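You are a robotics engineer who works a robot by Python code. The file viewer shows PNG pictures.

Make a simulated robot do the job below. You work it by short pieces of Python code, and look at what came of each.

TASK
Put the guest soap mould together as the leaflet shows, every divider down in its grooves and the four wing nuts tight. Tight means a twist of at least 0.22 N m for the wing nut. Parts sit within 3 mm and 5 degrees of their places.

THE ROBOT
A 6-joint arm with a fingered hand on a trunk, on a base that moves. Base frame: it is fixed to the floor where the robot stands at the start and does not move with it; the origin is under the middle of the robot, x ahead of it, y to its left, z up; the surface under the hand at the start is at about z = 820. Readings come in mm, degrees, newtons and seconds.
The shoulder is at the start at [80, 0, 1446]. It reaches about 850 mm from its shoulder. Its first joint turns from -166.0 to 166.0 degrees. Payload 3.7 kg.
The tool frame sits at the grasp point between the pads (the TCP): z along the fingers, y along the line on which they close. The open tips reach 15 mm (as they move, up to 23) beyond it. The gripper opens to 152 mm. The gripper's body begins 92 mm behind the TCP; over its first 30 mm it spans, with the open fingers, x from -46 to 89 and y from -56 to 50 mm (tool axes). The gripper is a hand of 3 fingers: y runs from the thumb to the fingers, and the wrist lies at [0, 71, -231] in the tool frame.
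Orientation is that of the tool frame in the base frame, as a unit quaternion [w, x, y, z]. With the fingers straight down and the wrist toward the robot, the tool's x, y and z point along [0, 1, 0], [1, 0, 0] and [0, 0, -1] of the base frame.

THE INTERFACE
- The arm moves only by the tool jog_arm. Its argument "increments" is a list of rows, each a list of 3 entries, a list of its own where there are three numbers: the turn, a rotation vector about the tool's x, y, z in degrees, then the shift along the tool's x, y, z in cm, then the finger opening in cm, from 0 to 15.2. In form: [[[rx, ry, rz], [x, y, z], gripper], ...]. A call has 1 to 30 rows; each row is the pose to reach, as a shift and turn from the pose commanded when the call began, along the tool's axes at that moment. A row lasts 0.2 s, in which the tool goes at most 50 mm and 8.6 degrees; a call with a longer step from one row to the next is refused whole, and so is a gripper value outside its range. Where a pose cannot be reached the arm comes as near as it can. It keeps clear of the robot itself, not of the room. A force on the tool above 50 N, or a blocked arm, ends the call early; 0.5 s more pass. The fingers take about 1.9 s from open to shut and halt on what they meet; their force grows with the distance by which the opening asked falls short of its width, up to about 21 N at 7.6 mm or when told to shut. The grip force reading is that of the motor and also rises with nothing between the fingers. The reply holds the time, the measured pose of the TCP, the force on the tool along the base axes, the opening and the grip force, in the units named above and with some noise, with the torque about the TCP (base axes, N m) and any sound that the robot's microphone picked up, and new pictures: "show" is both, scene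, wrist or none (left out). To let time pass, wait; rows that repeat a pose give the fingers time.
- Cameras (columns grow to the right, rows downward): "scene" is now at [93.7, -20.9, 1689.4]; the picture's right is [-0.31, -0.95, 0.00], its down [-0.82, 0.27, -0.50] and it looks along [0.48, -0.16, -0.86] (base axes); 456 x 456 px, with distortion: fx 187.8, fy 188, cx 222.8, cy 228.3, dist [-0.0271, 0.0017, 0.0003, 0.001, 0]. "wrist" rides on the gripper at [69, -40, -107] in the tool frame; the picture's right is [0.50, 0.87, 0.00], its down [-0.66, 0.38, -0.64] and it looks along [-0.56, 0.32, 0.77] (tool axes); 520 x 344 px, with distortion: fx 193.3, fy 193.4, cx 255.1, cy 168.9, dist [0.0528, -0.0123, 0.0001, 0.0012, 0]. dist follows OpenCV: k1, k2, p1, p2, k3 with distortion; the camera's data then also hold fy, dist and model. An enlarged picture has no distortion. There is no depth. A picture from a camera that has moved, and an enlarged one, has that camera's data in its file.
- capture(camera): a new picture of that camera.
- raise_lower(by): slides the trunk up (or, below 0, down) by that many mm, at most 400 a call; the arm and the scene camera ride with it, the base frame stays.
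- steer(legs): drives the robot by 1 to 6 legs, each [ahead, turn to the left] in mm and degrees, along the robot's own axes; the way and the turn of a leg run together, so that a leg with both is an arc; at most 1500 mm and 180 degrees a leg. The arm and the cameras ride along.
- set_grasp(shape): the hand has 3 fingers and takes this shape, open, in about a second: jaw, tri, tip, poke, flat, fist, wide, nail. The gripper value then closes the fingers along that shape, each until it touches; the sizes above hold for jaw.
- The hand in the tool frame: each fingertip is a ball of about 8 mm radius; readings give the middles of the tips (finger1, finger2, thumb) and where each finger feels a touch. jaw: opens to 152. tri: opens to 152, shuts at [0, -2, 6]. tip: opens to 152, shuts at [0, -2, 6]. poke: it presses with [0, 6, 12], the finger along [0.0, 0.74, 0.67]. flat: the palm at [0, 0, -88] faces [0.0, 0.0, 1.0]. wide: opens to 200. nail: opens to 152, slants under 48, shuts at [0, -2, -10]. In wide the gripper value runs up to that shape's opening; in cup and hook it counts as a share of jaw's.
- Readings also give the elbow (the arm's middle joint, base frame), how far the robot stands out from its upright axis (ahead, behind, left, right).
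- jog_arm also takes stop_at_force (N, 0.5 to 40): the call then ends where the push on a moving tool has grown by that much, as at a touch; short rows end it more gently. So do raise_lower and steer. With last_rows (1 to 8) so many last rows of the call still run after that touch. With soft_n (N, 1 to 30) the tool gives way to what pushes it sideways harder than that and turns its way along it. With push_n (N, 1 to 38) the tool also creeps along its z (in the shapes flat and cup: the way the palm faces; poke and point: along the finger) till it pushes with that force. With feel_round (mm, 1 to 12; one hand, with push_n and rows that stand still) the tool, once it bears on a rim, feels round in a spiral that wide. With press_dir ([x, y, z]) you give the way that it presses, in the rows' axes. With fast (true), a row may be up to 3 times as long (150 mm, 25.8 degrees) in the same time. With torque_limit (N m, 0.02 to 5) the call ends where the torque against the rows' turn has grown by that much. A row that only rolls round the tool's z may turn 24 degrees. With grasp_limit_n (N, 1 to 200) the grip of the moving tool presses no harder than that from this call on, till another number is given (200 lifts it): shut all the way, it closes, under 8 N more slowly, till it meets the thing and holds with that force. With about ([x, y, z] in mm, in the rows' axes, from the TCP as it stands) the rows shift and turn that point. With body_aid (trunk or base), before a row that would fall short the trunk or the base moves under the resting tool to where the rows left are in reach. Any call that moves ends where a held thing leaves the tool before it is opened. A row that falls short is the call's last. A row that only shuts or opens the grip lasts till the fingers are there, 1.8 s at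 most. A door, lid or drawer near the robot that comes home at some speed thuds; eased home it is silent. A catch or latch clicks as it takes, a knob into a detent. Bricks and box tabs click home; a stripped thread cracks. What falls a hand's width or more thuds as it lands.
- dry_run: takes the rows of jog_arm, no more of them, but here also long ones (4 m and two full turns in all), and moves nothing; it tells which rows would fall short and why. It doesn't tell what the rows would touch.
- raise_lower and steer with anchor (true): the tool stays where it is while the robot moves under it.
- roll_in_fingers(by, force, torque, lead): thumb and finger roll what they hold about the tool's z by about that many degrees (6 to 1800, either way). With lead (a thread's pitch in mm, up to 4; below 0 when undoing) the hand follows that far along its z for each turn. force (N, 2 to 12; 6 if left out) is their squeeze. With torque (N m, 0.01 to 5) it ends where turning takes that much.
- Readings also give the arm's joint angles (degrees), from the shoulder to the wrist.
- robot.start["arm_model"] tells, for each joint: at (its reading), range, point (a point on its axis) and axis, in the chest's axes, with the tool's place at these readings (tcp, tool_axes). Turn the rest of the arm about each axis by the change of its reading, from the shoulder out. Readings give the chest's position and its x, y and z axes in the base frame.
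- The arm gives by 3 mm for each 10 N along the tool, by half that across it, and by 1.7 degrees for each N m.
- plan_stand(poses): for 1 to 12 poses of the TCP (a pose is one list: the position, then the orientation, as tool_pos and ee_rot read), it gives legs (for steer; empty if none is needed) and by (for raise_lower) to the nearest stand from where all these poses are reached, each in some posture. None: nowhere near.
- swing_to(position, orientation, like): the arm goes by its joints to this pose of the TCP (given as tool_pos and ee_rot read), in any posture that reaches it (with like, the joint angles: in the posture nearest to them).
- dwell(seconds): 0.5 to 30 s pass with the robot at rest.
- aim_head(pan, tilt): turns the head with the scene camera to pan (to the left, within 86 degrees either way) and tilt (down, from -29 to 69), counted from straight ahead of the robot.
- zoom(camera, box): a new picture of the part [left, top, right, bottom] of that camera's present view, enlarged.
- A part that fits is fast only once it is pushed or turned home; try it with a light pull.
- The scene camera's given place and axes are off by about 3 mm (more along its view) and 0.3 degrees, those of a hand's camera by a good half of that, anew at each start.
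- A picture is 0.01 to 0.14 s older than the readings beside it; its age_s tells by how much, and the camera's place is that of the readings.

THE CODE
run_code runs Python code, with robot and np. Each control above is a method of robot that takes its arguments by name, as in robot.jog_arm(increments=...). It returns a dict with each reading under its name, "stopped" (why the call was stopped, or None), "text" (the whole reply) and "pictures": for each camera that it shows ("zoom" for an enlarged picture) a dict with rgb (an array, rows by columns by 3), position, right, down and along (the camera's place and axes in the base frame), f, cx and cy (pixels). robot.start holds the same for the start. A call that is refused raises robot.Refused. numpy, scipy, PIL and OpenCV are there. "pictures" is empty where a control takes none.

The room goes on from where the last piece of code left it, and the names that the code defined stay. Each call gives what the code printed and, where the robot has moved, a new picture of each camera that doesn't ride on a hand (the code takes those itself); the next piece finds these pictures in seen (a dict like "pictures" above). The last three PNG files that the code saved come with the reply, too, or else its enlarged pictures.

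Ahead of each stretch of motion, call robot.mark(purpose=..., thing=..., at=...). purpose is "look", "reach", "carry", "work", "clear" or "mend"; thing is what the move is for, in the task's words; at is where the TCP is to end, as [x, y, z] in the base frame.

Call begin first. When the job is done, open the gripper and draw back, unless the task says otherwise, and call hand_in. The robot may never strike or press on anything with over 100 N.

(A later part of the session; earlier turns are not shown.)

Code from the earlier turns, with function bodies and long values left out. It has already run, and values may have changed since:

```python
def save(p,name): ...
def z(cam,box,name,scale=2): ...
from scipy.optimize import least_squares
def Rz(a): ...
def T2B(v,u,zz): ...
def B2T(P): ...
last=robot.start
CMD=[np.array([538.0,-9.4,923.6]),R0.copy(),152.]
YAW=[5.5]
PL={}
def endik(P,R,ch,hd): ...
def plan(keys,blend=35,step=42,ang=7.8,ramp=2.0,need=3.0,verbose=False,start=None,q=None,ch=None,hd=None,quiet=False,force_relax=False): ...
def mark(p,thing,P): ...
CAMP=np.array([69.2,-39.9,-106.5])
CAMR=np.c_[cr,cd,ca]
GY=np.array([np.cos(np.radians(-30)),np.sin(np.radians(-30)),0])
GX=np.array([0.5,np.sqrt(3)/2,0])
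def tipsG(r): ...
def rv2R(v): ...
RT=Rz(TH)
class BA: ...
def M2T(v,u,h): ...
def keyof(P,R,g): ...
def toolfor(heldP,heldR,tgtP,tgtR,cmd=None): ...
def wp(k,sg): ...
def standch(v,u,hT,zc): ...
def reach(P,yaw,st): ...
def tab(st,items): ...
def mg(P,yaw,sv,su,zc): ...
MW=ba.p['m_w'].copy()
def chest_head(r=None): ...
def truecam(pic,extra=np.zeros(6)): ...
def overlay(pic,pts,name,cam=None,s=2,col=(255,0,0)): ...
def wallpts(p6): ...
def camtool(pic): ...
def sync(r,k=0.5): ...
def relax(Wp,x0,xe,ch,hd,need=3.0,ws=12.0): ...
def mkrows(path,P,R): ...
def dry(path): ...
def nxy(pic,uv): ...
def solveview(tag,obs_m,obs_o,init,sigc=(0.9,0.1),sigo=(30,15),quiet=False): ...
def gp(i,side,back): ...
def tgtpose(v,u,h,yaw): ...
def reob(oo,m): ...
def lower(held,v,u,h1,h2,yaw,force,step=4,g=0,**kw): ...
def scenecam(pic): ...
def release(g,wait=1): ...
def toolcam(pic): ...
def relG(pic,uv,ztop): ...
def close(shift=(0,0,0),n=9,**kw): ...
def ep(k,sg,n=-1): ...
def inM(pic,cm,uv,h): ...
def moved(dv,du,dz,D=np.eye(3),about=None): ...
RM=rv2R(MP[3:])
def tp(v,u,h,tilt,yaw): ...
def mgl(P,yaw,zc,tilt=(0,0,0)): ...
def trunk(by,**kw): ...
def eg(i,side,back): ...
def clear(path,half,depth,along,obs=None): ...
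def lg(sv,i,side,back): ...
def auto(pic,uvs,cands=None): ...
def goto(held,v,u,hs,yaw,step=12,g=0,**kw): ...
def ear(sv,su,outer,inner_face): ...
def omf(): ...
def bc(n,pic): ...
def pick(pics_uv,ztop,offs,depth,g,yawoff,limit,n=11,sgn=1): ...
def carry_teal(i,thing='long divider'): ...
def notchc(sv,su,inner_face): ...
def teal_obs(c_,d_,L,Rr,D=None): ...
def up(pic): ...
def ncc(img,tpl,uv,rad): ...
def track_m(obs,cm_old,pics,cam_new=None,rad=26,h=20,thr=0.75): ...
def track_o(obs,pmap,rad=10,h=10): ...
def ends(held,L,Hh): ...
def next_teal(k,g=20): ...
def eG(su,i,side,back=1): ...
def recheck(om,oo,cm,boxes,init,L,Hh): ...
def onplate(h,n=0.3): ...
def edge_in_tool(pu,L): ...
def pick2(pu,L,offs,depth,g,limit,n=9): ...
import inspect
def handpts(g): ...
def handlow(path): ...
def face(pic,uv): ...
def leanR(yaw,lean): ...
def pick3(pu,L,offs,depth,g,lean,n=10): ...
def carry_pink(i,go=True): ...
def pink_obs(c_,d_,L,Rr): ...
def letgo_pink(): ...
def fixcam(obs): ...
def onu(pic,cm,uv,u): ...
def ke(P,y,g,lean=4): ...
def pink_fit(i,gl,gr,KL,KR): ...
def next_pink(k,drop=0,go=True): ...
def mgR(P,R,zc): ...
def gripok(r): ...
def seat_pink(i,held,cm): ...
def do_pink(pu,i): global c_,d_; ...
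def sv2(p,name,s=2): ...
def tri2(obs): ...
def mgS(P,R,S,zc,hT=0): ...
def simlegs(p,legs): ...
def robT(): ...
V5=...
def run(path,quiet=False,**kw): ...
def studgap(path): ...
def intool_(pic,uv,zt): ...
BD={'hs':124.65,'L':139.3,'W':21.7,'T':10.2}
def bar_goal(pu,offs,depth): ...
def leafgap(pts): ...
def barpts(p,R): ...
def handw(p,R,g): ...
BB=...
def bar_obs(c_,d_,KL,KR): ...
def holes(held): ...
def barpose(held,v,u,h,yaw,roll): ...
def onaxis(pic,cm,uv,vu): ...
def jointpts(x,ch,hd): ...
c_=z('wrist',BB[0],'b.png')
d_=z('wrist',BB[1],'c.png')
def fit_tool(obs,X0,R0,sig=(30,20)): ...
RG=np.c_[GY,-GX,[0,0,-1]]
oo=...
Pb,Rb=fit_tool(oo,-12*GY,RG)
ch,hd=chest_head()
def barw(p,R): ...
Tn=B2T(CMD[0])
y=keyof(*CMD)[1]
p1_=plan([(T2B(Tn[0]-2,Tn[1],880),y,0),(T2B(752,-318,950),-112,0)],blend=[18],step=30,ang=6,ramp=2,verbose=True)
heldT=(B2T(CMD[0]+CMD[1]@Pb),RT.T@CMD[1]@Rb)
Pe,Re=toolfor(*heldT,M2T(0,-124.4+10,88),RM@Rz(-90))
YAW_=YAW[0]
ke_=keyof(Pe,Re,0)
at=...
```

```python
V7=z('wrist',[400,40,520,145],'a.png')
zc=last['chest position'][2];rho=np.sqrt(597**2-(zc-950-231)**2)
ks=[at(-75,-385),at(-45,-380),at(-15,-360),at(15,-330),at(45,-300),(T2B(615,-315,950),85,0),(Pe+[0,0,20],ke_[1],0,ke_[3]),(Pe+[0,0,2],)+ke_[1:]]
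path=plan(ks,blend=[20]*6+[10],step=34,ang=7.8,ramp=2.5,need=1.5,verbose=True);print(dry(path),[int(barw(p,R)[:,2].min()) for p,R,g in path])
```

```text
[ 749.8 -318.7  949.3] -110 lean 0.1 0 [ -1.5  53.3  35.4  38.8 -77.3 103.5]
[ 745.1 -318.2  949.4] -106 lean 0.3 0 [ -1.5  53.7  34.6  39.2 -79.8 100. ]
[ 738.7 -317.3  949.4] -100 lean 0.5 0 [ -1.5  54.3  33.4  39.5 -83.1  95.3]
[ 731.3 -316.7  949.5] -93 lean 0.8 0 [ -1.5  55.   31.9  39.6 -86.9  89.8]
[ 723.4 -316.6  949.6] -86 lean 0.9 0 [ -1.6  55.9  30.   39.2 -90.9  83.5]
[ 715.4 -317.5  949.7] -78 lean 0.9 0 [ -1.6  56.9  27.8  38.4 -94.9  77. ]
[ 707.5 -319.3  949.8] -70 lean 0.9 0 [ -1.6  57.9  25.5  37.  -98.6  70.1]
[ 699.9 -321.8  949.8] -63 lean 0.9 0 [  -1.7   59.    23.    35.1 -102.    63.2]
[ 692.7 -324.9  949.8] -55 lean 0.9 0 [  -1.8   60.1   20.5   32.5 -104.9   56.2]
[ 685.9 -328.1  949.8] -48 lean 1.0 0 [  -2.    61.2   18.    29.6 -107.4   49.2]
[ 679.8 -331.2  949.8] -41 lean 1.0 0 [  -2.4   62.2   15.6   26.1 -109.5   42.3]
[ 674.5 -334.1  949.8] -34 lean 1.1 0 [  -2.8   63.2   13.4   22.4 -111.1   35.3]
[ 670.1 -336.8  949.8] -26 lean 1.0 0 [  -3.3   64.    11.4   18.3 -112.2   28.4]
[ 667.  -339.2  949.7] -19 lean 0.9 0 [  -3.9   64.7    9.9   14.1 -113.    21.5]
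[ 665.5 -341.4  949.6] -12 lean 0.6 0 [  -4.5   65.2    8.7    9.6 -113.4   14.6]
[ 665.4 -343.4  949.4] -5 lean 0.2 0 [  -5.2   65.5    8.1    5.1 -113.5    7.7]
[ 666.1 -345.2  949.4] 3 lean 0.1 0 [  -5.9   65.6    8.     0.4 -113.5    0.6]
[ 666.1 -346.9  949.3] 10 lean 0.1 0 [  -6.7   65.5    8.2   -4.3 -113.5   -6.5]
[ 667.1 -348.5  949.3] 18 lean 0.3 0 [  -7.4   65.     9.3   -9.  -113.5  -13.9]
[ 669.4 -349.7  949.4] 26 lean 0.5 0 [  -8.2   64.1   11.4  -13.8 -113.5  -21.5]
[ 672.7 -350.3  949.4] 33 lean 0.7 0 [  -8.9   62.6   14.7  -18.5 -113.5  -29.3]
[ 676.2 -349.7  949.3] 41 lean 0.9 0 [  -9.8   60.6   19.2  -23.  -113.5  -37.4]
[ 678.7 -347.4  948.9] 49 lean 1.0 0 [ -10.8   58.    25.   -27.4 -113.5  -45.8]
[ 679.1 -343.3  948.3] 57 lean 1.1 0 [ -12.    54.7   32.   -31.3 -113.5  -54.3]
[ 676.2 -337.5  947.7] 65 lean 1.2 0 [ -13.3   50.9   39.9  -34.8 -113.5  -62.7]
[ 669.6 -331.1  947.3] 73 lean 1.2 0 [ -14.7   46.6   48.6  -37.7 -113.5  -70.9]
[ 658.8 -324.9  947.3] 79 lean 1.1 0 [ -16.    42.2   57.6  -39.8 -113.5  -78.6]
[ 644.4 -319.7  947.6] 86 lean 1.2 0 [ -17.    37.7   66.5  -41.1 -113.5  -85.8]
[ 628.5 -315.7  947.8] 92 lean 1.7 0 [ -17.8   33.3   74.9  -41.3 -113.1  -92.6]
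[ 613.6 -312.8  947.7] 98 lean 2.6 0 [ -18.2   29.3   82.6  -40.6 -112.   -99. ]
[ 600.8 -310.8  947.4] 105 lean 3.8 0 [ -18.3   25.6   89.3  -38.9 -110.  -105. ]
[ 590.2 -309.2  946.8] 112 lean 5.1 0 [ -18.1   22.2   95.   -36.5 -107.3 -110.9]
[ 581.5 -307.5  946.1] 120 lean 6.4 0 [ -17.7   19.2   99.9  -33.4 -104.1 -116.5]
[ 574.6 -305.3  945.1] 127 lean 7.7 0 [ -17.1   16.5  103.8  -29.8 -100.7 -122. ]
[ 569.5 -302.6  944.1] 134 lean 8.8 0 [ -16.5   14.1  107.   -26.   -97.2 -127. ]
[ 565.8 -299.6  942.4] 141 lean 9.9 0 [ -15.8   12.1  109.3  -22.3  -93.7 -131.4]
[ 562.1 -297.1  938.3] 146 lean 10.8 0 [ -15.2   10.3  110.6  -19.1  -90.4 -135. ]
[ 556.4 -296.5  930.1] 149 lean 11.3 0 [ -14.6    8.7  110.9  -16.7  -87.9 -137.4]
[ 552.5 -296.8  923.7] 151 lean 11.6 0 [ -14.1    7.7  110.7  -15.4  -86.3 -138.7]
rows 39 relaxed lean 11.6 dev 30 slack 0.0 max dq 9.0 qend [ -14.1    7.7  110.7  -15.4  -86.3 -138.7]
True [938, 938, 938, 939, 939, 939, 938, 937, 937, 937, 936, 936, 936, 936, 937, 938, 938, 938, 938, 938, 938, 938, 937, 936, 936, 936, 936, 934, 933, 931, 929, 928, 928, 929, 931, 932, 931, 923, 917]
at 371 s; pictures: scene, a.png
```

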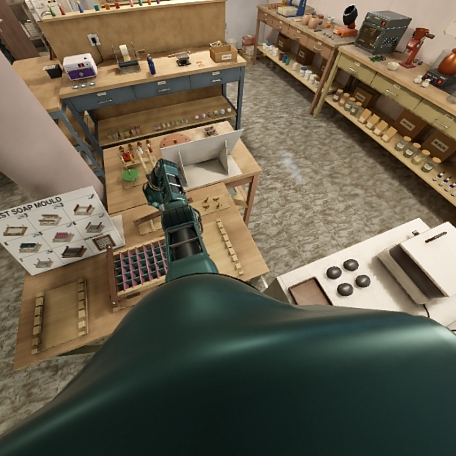

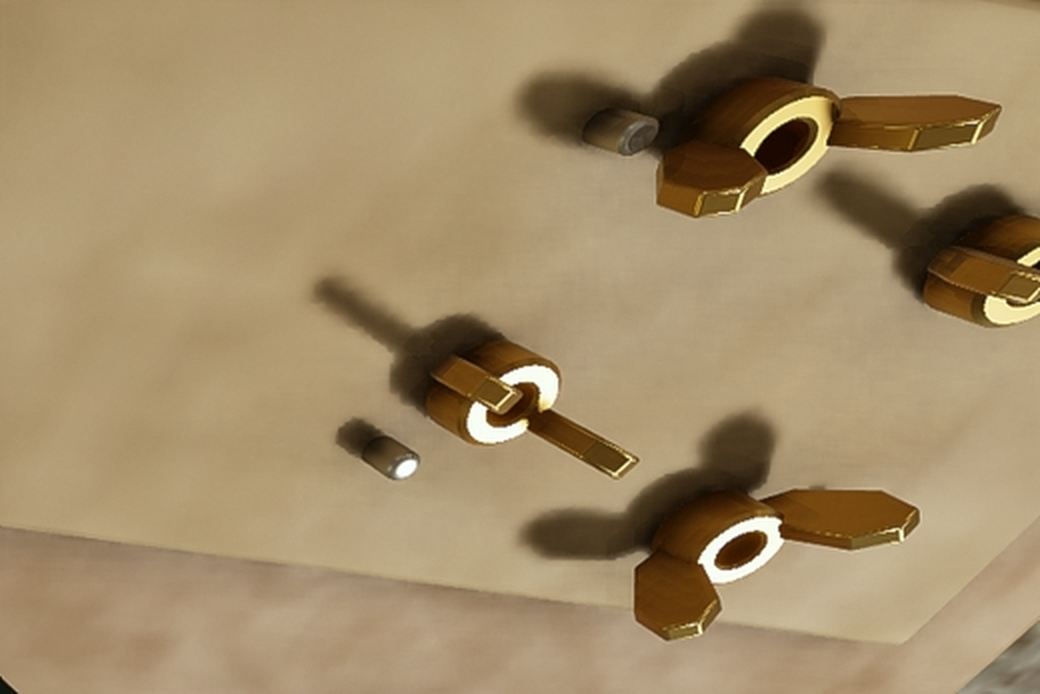

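```python
src=inspect.getsource(relax).replace("np.minimum(8,min(x0[2],xe[2]))","np.minimum(26,min(x0[2],xe[2]))");exec(src)
rho=np.sqrt(600**2-(zc-950-231)**2)
ks=[at(-75,-385),at(-45,-380),at(-15,-360),at(15,-330),at(45,-300),(T2B(615,-315,950),85,0),(Pe+[0,0,20],ke_[1],0,ke_[3]),(Pe+[0,0,2],)+ke_[1:]]
path=plan(ks,blend=[20]*6+[10],step=34,ang=7.8,ramp=2.5,need=2,verbose=True);print(dry(path),[int(barw(p,R)[:,2].min()) for p,R,g in path],handlow(path))
```

```text
[ 750.3 -318.8  949.3] -110 lean 0.1 0 [ -1.5  53.2  35.6  38.7 -77.  103.9]
[ 746.6 -318.4  949.3] -107 lean 0.1 0 [ -1.5  53.3  35.4  39.1 -79.1 101.3]
[ 741.4 -317.7  949.4] -102 lean 0.2 0 [ -1.4  53.5  35.   39.4 -81.8  97.6]
[ 735.4 -317.   949.5] -97 lean 0.3 0 [ -1.4  53.8  34.4  39.6 -85.1  93.3]
[ 729.  -316.8  949.6] -91 lean 0.4 0 [ -1.4  54.1  33.8  39.7 -88.6  88.6]
[ 722.4 -317.   949.7] -85 lean 0.4 0 [ -1.4  54.5  33.   39.4 -92.2  83.6]
[ 715.8 -317.8  949.9] -79 lean 0.3 0 [ -1.4  54.9  32.2  38.8 -95.7  78.5]
[ 709.3 -319.1  950. ] -73 lean 0.2 0 [ -1.5  55.3  31.3  37.9 -99.2  73.4]
[ 702.9 -320.9  950. ] -67 lean 0.1 0 [  -1.5   55.7   30.3   36.7 -102.4   68.4]
[ 696.7 -322.9  950.1] -61 lean 0.3 0 [  -1.6   56.2   29.4   35.2 -105.4   63.5]
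[ 691.1 -324.9  950.1] -56 lean 0.4 0 [  -1.8   56.6   28.4   33.4 -108.    58.7]
[ 686.6 -326.7  950. ] -51 lean 0.5 0 [  -2.    57.    27.5   31.4 -110.2   54.2]
[ 684.  -328.1  949.7] -46 lean 0.3 0 [  -2.3   57.4   26.7   29.2 -111.9   49.7]
[ 684.3 -329.2  949. ] -41 lean 1.0 0 [  -2.7   57.6   26.2   26.8 -112.8   45.2]
[ 687.8 -330.1  947.9] -37 lean 2.6 0 [  -3.2   57.8   26.    24.1 -113.    40.5]
[ 692.7 -331.2  946.8] -32 lean 4.6 0 [  -3.7   57.9   26.    21.  -113.    35.4]
[ 697.3 -332.7  945.7] -26 lean 6.5 0 [  -4.3   57.9   26.    17.5 -113.    29.7]
[ 701.6 -334.7  944.7] -20 lean 8.2 0 [  -4.7   57.9   26.    13.7 -113.    23.3]
[ 705.3 -337.1  944. ] -13 lean 9.6 0 [  -5.2   58.    26.     9.4 -113.    16.2]
[ 707.8 -339.8  943.5] -5 lean 10.6 0 [  -5.6   58.    26.     4.9 -113.     8.5]
[ 708.9 -342.7  943.3] 3 lean 11.0 0 [  -6.    58.    26.     0.2 -113.     0.4]
[ 708.3 -345.6  943.4] 11 lean 10.7 0 [  -6.4   58.    26.    -4.5 -113.    -7.7]
[ 706.2 -348.3  943.9] 19 lean 9.7 0 [  -6.8   58.    26.    -9.1 -113.   -15.5]
[ 702.8 -350.6  944.8] 26 lean 8.3 0 [  -7.3   57.9   26.   -13.5 -113.   -22.9]
[ 698.6 -352.3  946. ] 33 lean 6.5 0 [  -7.9   57.9   26.   -17.5 -113.   -29.7]
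[ 693.3 -353.3  946.8] 39 lean 4.4 0 [  -8.6   57.8   26.   -21.2 -113.   -36.1]
[ 688.6 -353.2  947.6] 45 lean 2.5 0 [  -9.3   57.4   26.7  -24.6 -113.   -42. ]
[ 685.2 -351.6  948.3] 51 lean 1.1 0 [ -10.2   56.5   28.6  -27.7 -113.   -47.8]
[ 682.6 -348.6  948.4] 56 lean 0.7 0 [ -11.1   54.9   31.8  -30.7 -113.   -53.7]
[ 679.9 -344.1  948.2] 62 lean 1.0 0 [ -12.2   52.7   36.4  -33.4 -113.   -59.6]
[ 676.2 -338.7  947.8] 68 lean 1.2 0 [ -13.4   49.9   42.1  -35.8 -113.   -65.7]
[ 670.6 -333.   947.5] 73 lean 1.2 0 [ -14.5   46.6   48.7  -38.  -113.   -71.7]
[ 662.5 -327.5  947.4] 79 lean 1.0 0 [ -15.7   43.    55.9  -39.7 -113.   -77.6]
[ 652.  -322.6  947.4] 84 lean 0.8 0 [ -16.7   39.3   63.2  -41.  -113.   -83.3]
[ 639.3 -318.5  947.6] 89 lean 0.7 0 [ -17.5   35.7   70.3  -41.7 -113.   -88.6]
[ 625.3 -315.3  947.8] 93 lean 1.2 0 [ -18.1   32.2   77.   -41.7 -112.9  -93.6]
[ 612.7 -312.8  947.9] 98 lean 2.1 0 [ -18.5   29.    83.   -41.1 -112.2  -98.3]
[ 602.  -311.   947.7] 103 lean 3.1 0 [ -18.6   26.    88.4  -39.9 -110.9 -102.9]
[ 593.3 -309.5  947.2] 108 lean 4.2 0 [ -18.6   23.3   93.   -38.2 -108.9 -107.5]
[ 586.  -308.2  946.6] 114 lean 5.4 0 [ -18.3   20.9   97.1  -36.  -106.6 -112.1]
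[ 579.8 -306.9  945.9] 120 lean 6.5 0 [ -17.9   18.6  100.6  -33.3 -103.9 -116.6]
[ 574.4 -305.4  945.2] 126 lean 7.6 0 [ -17.3   16.6  103.7  -30.3 -101.1 -121.1]
[ 570.  -303.5  944.4] 132 lean 8.6 0 [ -16.7   14.7  106.3  -27.1  -98.3 -125.5]
[ 566.6 -301.1  943.5] 138 lean 9.5 0 [ -16.1   12.9  108.5  -23.9  -95.4 -129.5]
[ 564.1 -298.6  941.8] 143 lean 10.3 0 [ -15.5   11.4  110.1  -20.9  -92.5 -133. ]
[ 561.  -296.7  937.5] 147 lean 11.0 0 [ -15.     9.9  110.9  -18.3  -89.8 -135.8]
[ 555.7 -296.4  929.5] 149 lean 11.4 0 [ -14.5    8.5  110.9  -16.4  -87.6 -137.7]
[ 552.5 -296.8  923.7] 151 lean 11.6 0 [ -14.1    7.7  110.7  -15.4  -86.3 -138.7]
rows 48 relaxed lean 11.6 dev 48 slack 0.0 max dq 8.1 qend [ -14.1    7.7  110.7  -15.4  -86.3 -138.7]
True [938, 938, 938, 938, 938, 938, 939, 939, 939, 938, 938, 938, 939, 936, 931, 925, 920, 916, 912, 911, 911, 913, 916, 921, 925, 929, 933, 935, 936, 936, 936, 936, 936, 936, 935, 934, 932, 931, 930, 929, 929, 929, 930, 932, 933, 931, 923, 917] [934, 934, 934, 934, 934, 934, 934, 934, 935, 935, 935, 934, 934, 933, 932, 931, 929, 928, 927, 927, 926, 927, 927, 928, 930, 931, 932, 933, 933, 933, 932, 932, 932, 932, 932, 932, 932, 932, 931, 930, 930, 929, 928, 927, 926, 921, 913, 908]
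at 371 s; pictures: scene
```

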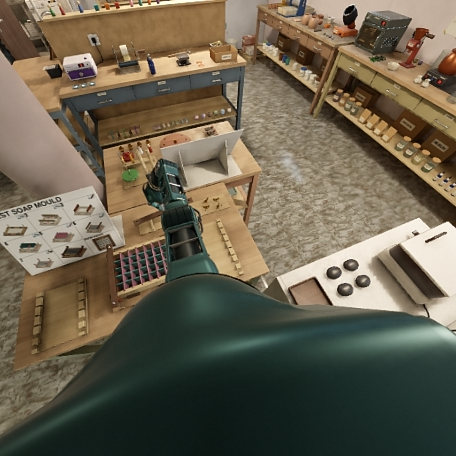

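```python
r=run(path,show='wrist');sync(r) if not r['stopped'] else None;print(tipsG(r).round(1).tolist(),YAW)
save(r['pictures']['wrist'],'a.png');c_=z('wrist',BB[0],'b.png');d_=z('wrist',BB[1],'c.png')
```

```text
t 381.2 stopped None | T [ 552.1 -297.8  924.4] yaw 150.8 F(T) [-0.5 -0.2 -0.3] Tq [0.03, -0.04, -0.01] gap 24.9 gf 20.9 tips [[5.5, 2.7, 1.1], [-24.4, 13.9, 6.7], [-0.2, -8.0, 0.0]]
    touch: [[1.6, 4.0, 1.4], [-20.0, 11.8, 6.0], [-1.8, -3.8, 0.8]] | joints allow a turn about the tool's z of: [50.0, -30.0]
sync [array([ 552.1, -297.8,  924.4]), array([ 554.7, -297.7,  923.8])] err [ 1.  -1.   0.4] [0.23, -0.17, 0.04]
[[5.1, 3.4, 1.1], [-0.2, -28.1, 6.7], [-7.0, 3.8, 0.0]] [np.float64(150.680600867446)]
at 381 s; pictures: scene, a.png, b.png, c.png
```

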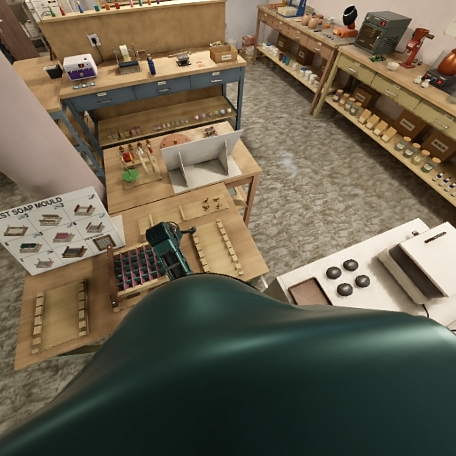

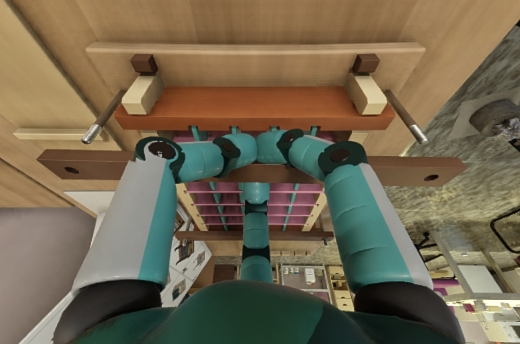

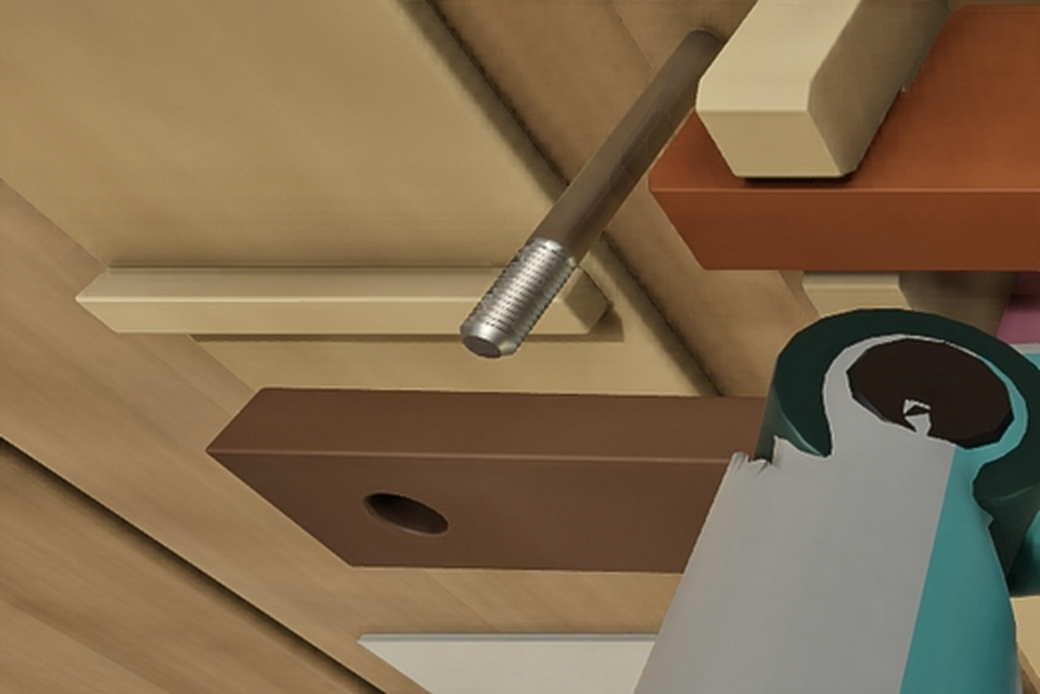

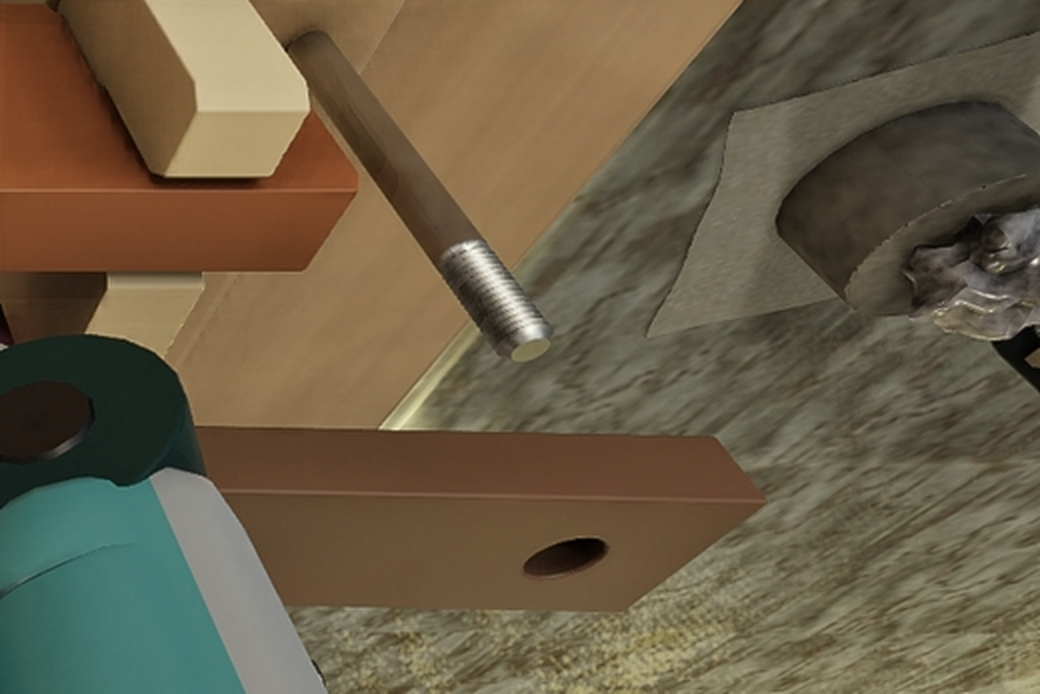

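```python
sL=np.array([124.7,-124.3,0]);sR=np.array([-124.7,-124.3,0])
om=[(c_,sL+[0,0,67.5],(483,347)),(d_,sR+[0,0,67.5],(531,349))]*2+[(c_,sL+[0,0,49.6],(554.5,251.5)),(d_,sR+[0,0,49.6],(463.5,251.5)),(c_,sL,(706,42),(0,0,1)),(d_,sR,(309,43),(0,0,1)),
    (c_,(109.4,-131.1,46.4),(649,188)),(c_,(109.7,-117.4,46.4),(706,269)),(d_,(-108.9,-130.6,46.4),(357,191)),(d_,(-108.8,-117.3,46.4),(304,271))]
oo=bar_obs(c_,d_,{'h':(406,514),'t':(206,450),'b':(261,388),'f':(353,566),'et':(700,460),'eb':(700,396),'ef':(650,572)},{'h':(565,557),'t':(767,501),'b':(714,437),'f':(625,611),'et':(260,491),'eb':(260,427),'ef':(330,606)})
held,cm=solveview('bar2',om,oo,[0,-114,90,0,0,-90],sigc=(1.2,0.15));holes(held)
c0,d0,cm0=c_,d_,cm
E=[inM(c0,cm0,(697,109),46.4),inM(c0,cm0,(808,110),46.4),inM(d0,cm0,(308,112),46.4),inM(d0,cm0,(198,111),46.4),inM(c0,cm0,(649,188),46.4),inM(d0,cm0,(357,191),46.4)];print(np.round(E,1).tolist())
print(inM(c_,cm,(483,347),67.5),inM(d_,cm,(531,349),67.5),onaxis(c0,cm0,(554.5,251.5),sL[:2]),onaxis(d0,cm0,(463.5,251.5),sR[:2]))
```

```text
bar2 cam [-0.06, -0.83, -1.12, -0.34, -0.01, 0.07] 
  obj in mould [2.83, -116.03, 90.6] tilt [0.6, 0.96, -0.51] sd [0.66, 0.15, 0.12, 0.39, 0.19, 0.23] rms 1.36 bad [(8, [1.0, 2.9]), (9, [-1.5, 2.8]), (10, [0.6, 3.5]), (11, [-0.1, 2.6]), (14, [3.2, -1.8]), (21, [-0.7, -2.9])]
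hole low end [127.29, -117.04, 78.31]
hole low end [-121.97, -114.82, 82.5]
[[96.8, -143.5, 46.4], [83.3, -143.3, 46.4], [-95.9, -143.1, 46.4], [-82.5, -143.2, 46.4], [109.2, -131.8, 46.4], [-108.3, -131.4, 46.4]]
[ 125.  -123.9   67.5] [-124.9 -123.9   67.5] [ 124.6 -124.1   49.8] [-124.8 -124.4   49.9]
at 381 s; pictures: none, as the robot has not moved
```

```python
ks=[keyof(*barpose(held,0,-124.3,h,-90,0),0) for h in (86,82)]
path=plan(ks,blend=3,step=5,ang=1.5,ramp=1.5)
r=run(path,show='wrist');c_=z('wrist',BB[0],'b.png');d_=z('wrist',BB[1],'c.png')
```

```text
rows 5 exact lean 11.6 dev 0 slack 26.6 max dq 0.8 qend [ -12.9    5.9  110.2  -15.1  -82.8 -139.7]
t 382.6 stopped None | T [ 550.1 -305.8  914.7] yaw 151.0 F(T) [-0.3 -0.2 -0.5] Tq [0.01, 0.01, 0.01] gap 24.9 gf 20.9 tips [[5.5, 2.7, 1.1], [-24.4, 13.9, 6.7], [-0.2, -8.0, 0.0]]
    touch: [[1.7, 4.3, 1.9], [-19.7, 12.0, 4.6], [-1.8, -3.9, 0.6]] | joints allow a turn about the tool's z of: [50.0, -30.0]
at 383 s; pictures: scene, b.png, c.png
```

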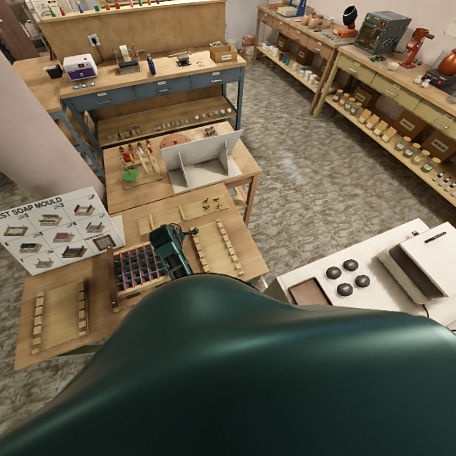

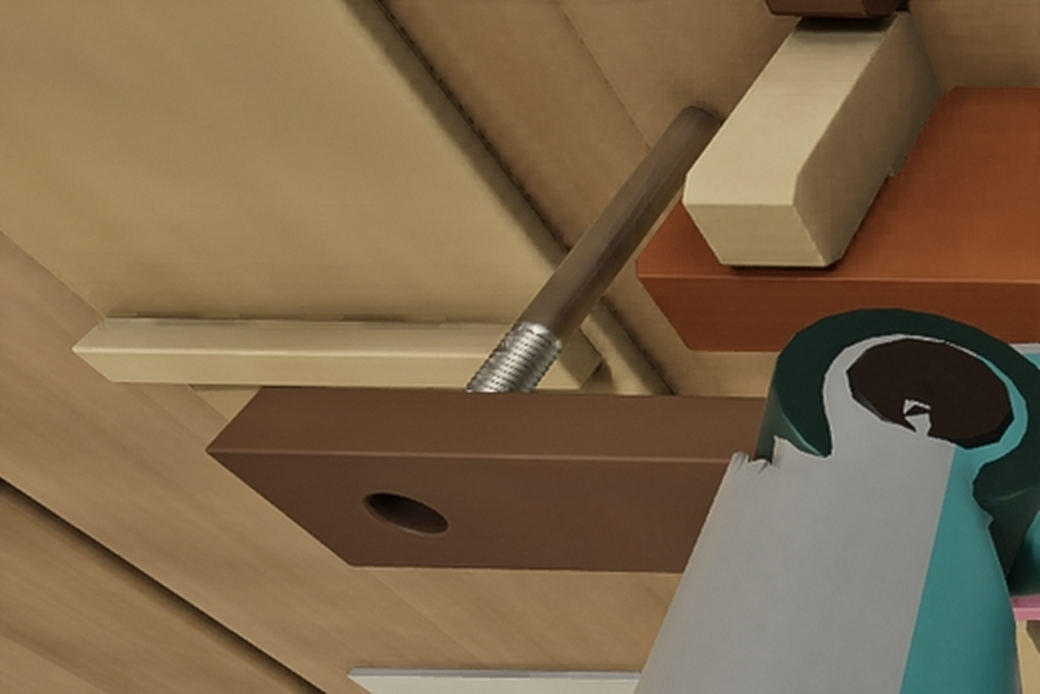

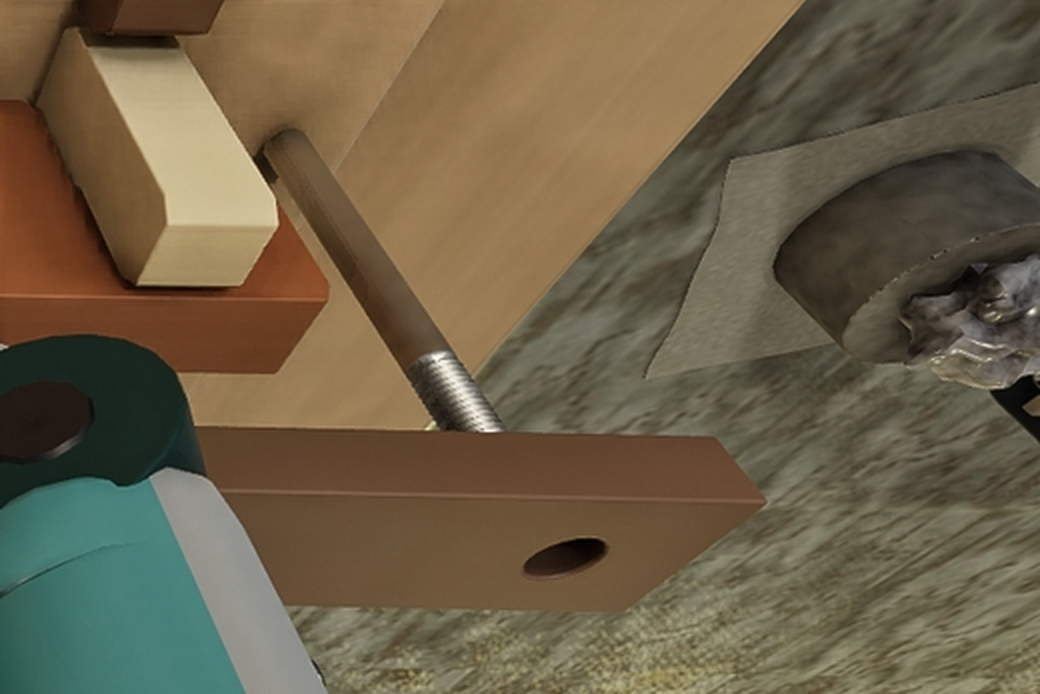

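```python
om=[(c_,sL+[0,0,49.85],(538,333)),(d_,sR+[0,0,49.85],(430,362))]+[(p,X,uv) for p,X,uv in zip((c_,c_,d_,d_,c_,d_),E,((684,203),(794,206),(277,227),(166,224),(636,275),(328,300)))]+[(c_,sL,(499,391),(0,0,1)),(d_,sR,(474,431),(0,0,1)),(c_,sL,(700,117),(0,0,1)),(d_,sR,(285,141),(0,0,1))]
oo=[((c_ if o[0] is c0 else d_),)+tuple(o[1:]) for o in oo]
held,cm=solveview('bar2',om,oo,[0,-124.3,82,0,0,-90],sigc=(1.2,0.15));holes(held)
```

```text
bar2 cam [-1.2, -1.73, -2.02, -0.07, 0.12, 0.02] 
  obj in mould [-0.6, -124.35, 81.63] tilt [-0.37, 0.3, -0.07] sd [0.64, 0.13, 0.12, 0.38, 0.19, 0.22] rms 1.04 bad [(14, [3.2, -1.8]), (21, [-0.7, -2.9])]
hole low end [123.99, -124.58, 70.79]
hole low end [-125.3, -124.26, 72.07]
at 383 s; pictures: none, as the robot has not moved
```

```python
ks=[keyof(*barpose(held,-0.15,-124.3,h,-90,0),0) for h in (79.5,55.5)]
path=plan(ks,blend=1,step=3.5,ramp=1.2)
z0=last['tool_pos'][2];r=run(path,stop_at_force=4,show='wrist');print('sank',z0-r['tool_pos'][2])
c_=z('wrist',BB[0],'b.png');d_=z('wrist',BB[1],'c.png')
```

```text
rows 9 exact lean 11.5 dev 0 slack 29.4 max dq 0.9 qend [ -12.7    4.6  105.9  -15.   -76.9 -138.2]
t 385.3 stopped stopped in row 9: the force on the tool changed by as much as was asked; the commanded pose now lies on the row's line, as far along as the tool got | T [ 549.1 -305.4  892.3] yaw 151.2 F(T) [ 0.5  0.6 -0.1] Tq [-0.02, -0.0, 0.03] gap 24.8 gf 21.1 tips [[5.5, 2.7, 1.1], [-24.4, 13.9, 6.7], [-0.2, -8.0, 0.0]]
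    touch: [[2.5, 4.1, 2.8], [-19.9, 11.8, 5.5], [-2.1, -4.2, 0.9]] | joints allow a turn about the tool's z of: [60.0, -30.0] | stopped in row 9: the force on the tool changed by as much as was asked; the commanded pose now lies on the row's line, as far along as the tool got
sank 22.40000000000009
at 385 s; pictures: scene, b.png, c.png
```

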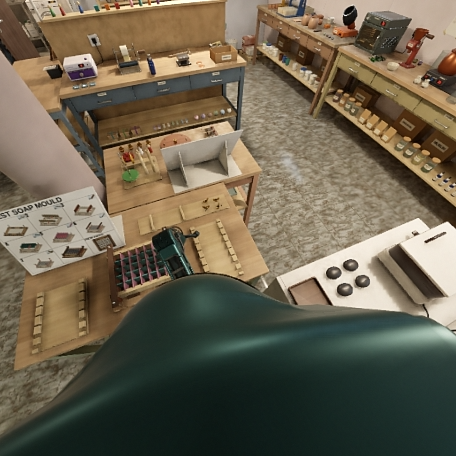

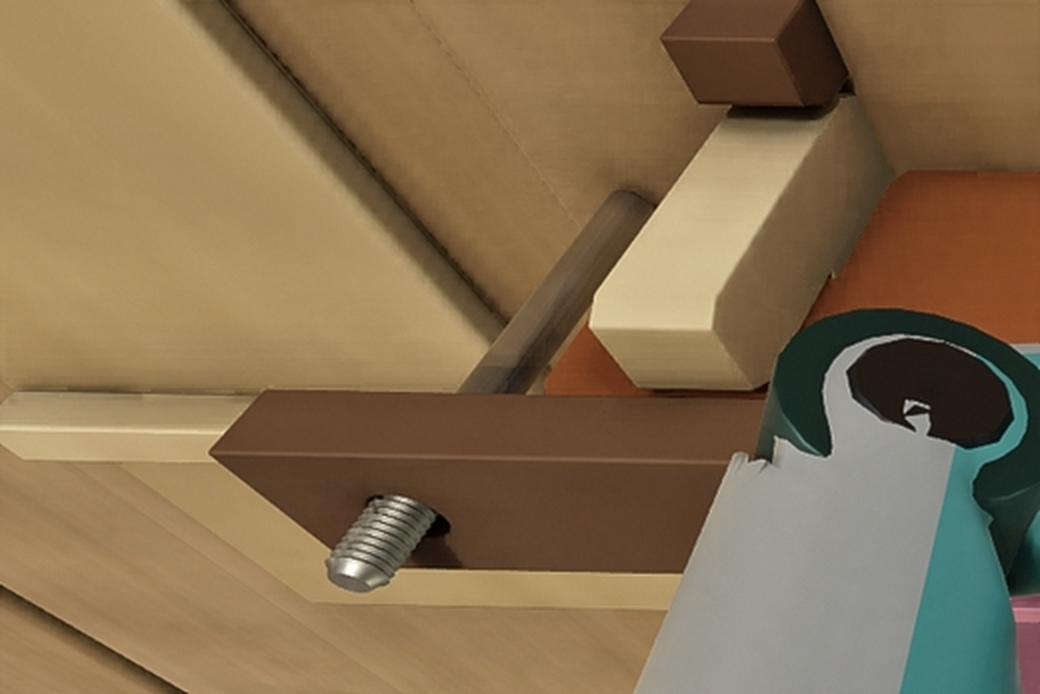

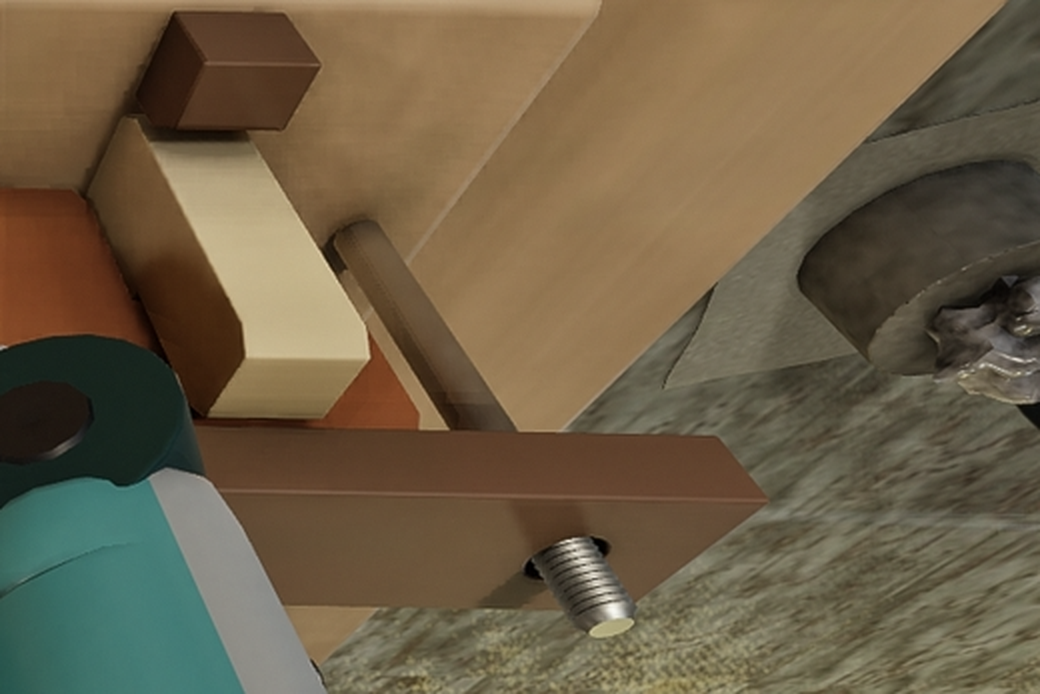

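```python
mark('clear','bar',CMD[0]+[0,0,40])
r=release(42);c_=z('wrist',BB[0],'b.png');d_=z('wrist',BB[1],'c.png')
```

```text
t 386.4 stopped None | T [ 549.5 -303.4  890.8] yaw 151.2 F(T) [ 0.1  0.5 -0.6] Tq [0.02, 0.0, -0.03] gap 41.3 gf 0.1 tips [[26.3, 15.1, 6.6], [-24.9, 15.0, 7.4], [0.4, -29.1, 5.8]]
    mean force: [0.23, 0.19, -0.26] | joints allow a turn about the tool's z of: [60.0, -30.0]
at 386 s; pictures: scene, b.png, c.png
```

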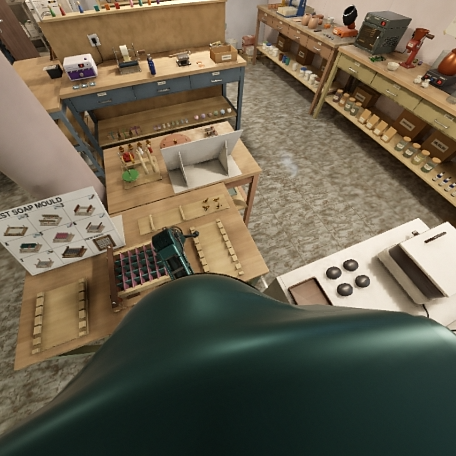

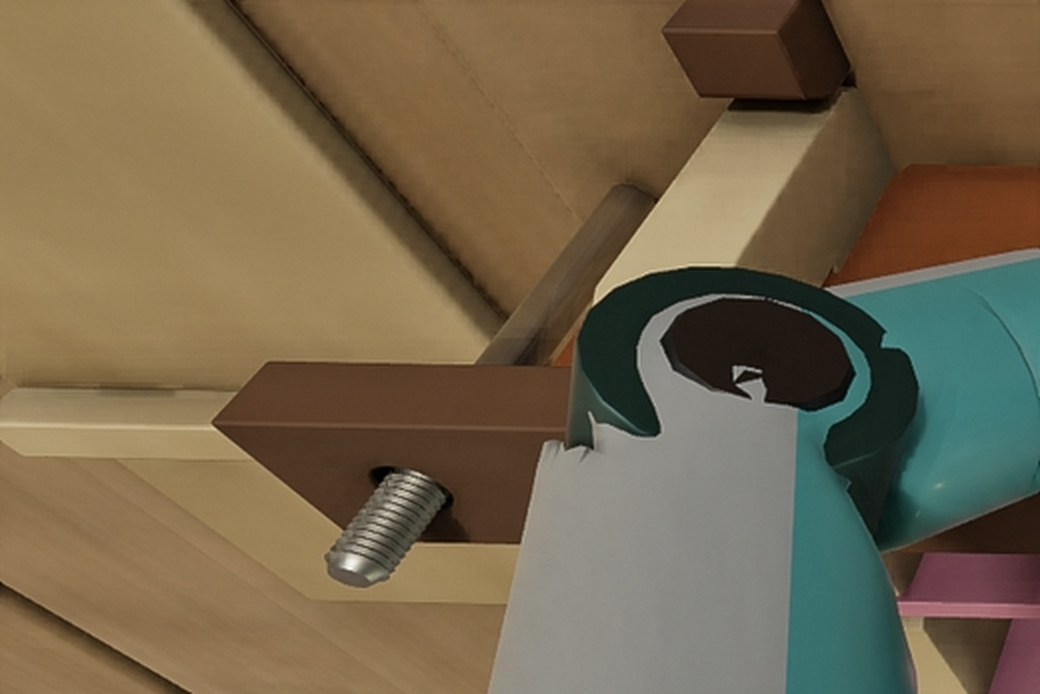

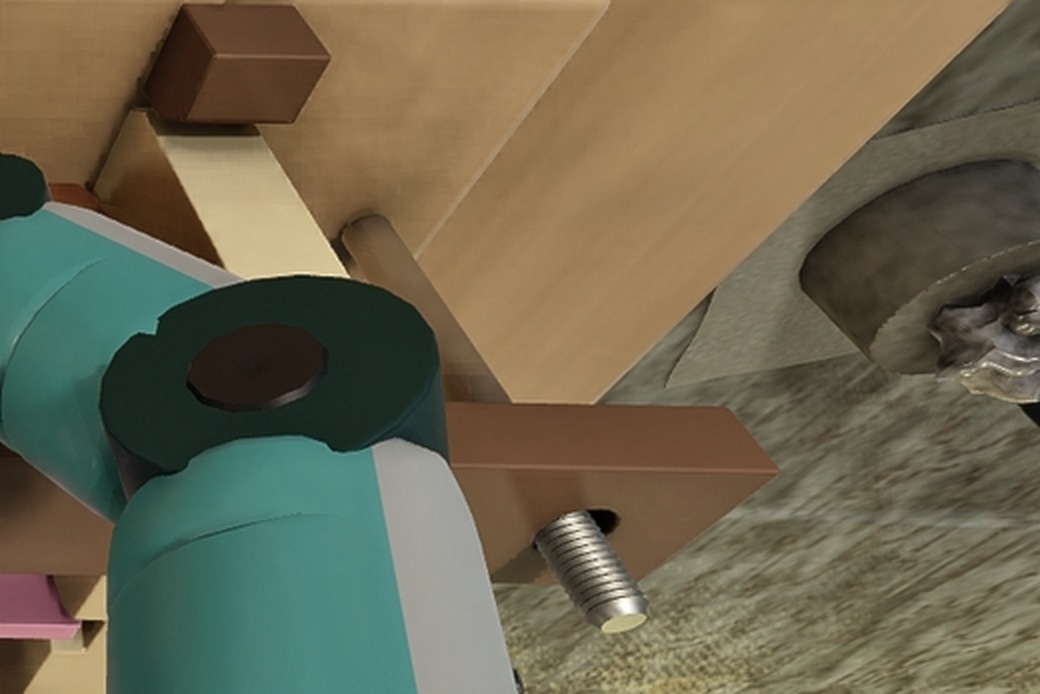

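```python
om=[(c_,sL+[0,0,67.5],(347,576)),(d_,sR+[0,0,67.5],(623,623))]*2+[(c_,sL,(632,195),(0,0,1)),(d_,sR,(365,226),(0,0,1))]
oo=bar_obs(c_,d_,{'h':(412,488),'t':(211,423),'b':(267,362),'et':(560,428),'eb':(560,365),'ef':(500,543)},{'h':(577,531),'t':(779,471),'b':(728,407),'et':(460,466),'eb':(460,403),'ef':(520,582)})
held,cm=solveview('bar2',om,oo,[0,-124.3,57,0,0,-90],sigc=(1.2,0.15));holes(held)
t_=z('wrist',[55,145,90,178],'a.png')
sv2(V5['nuts'],'b.png',3)
```

```text
bar2 cam [-0.77, -0.23, -0.29, -0.18, -0.05, 0.03] 
  obj in mould [-1.32, -125.03, 55.43] tilt [-0.27, -0.21, -0.2] sd [0.72, 0.12, 0.12, 0.49, 0.21, 0.26] rms 1.05 bad [(8, [1.7, -2.9])]
hole low end [123.36, -125.51, 45.67]
hole low end [-125.93, -124.65, 44.78]
at 386 s; pictures: a.png, b.png
```

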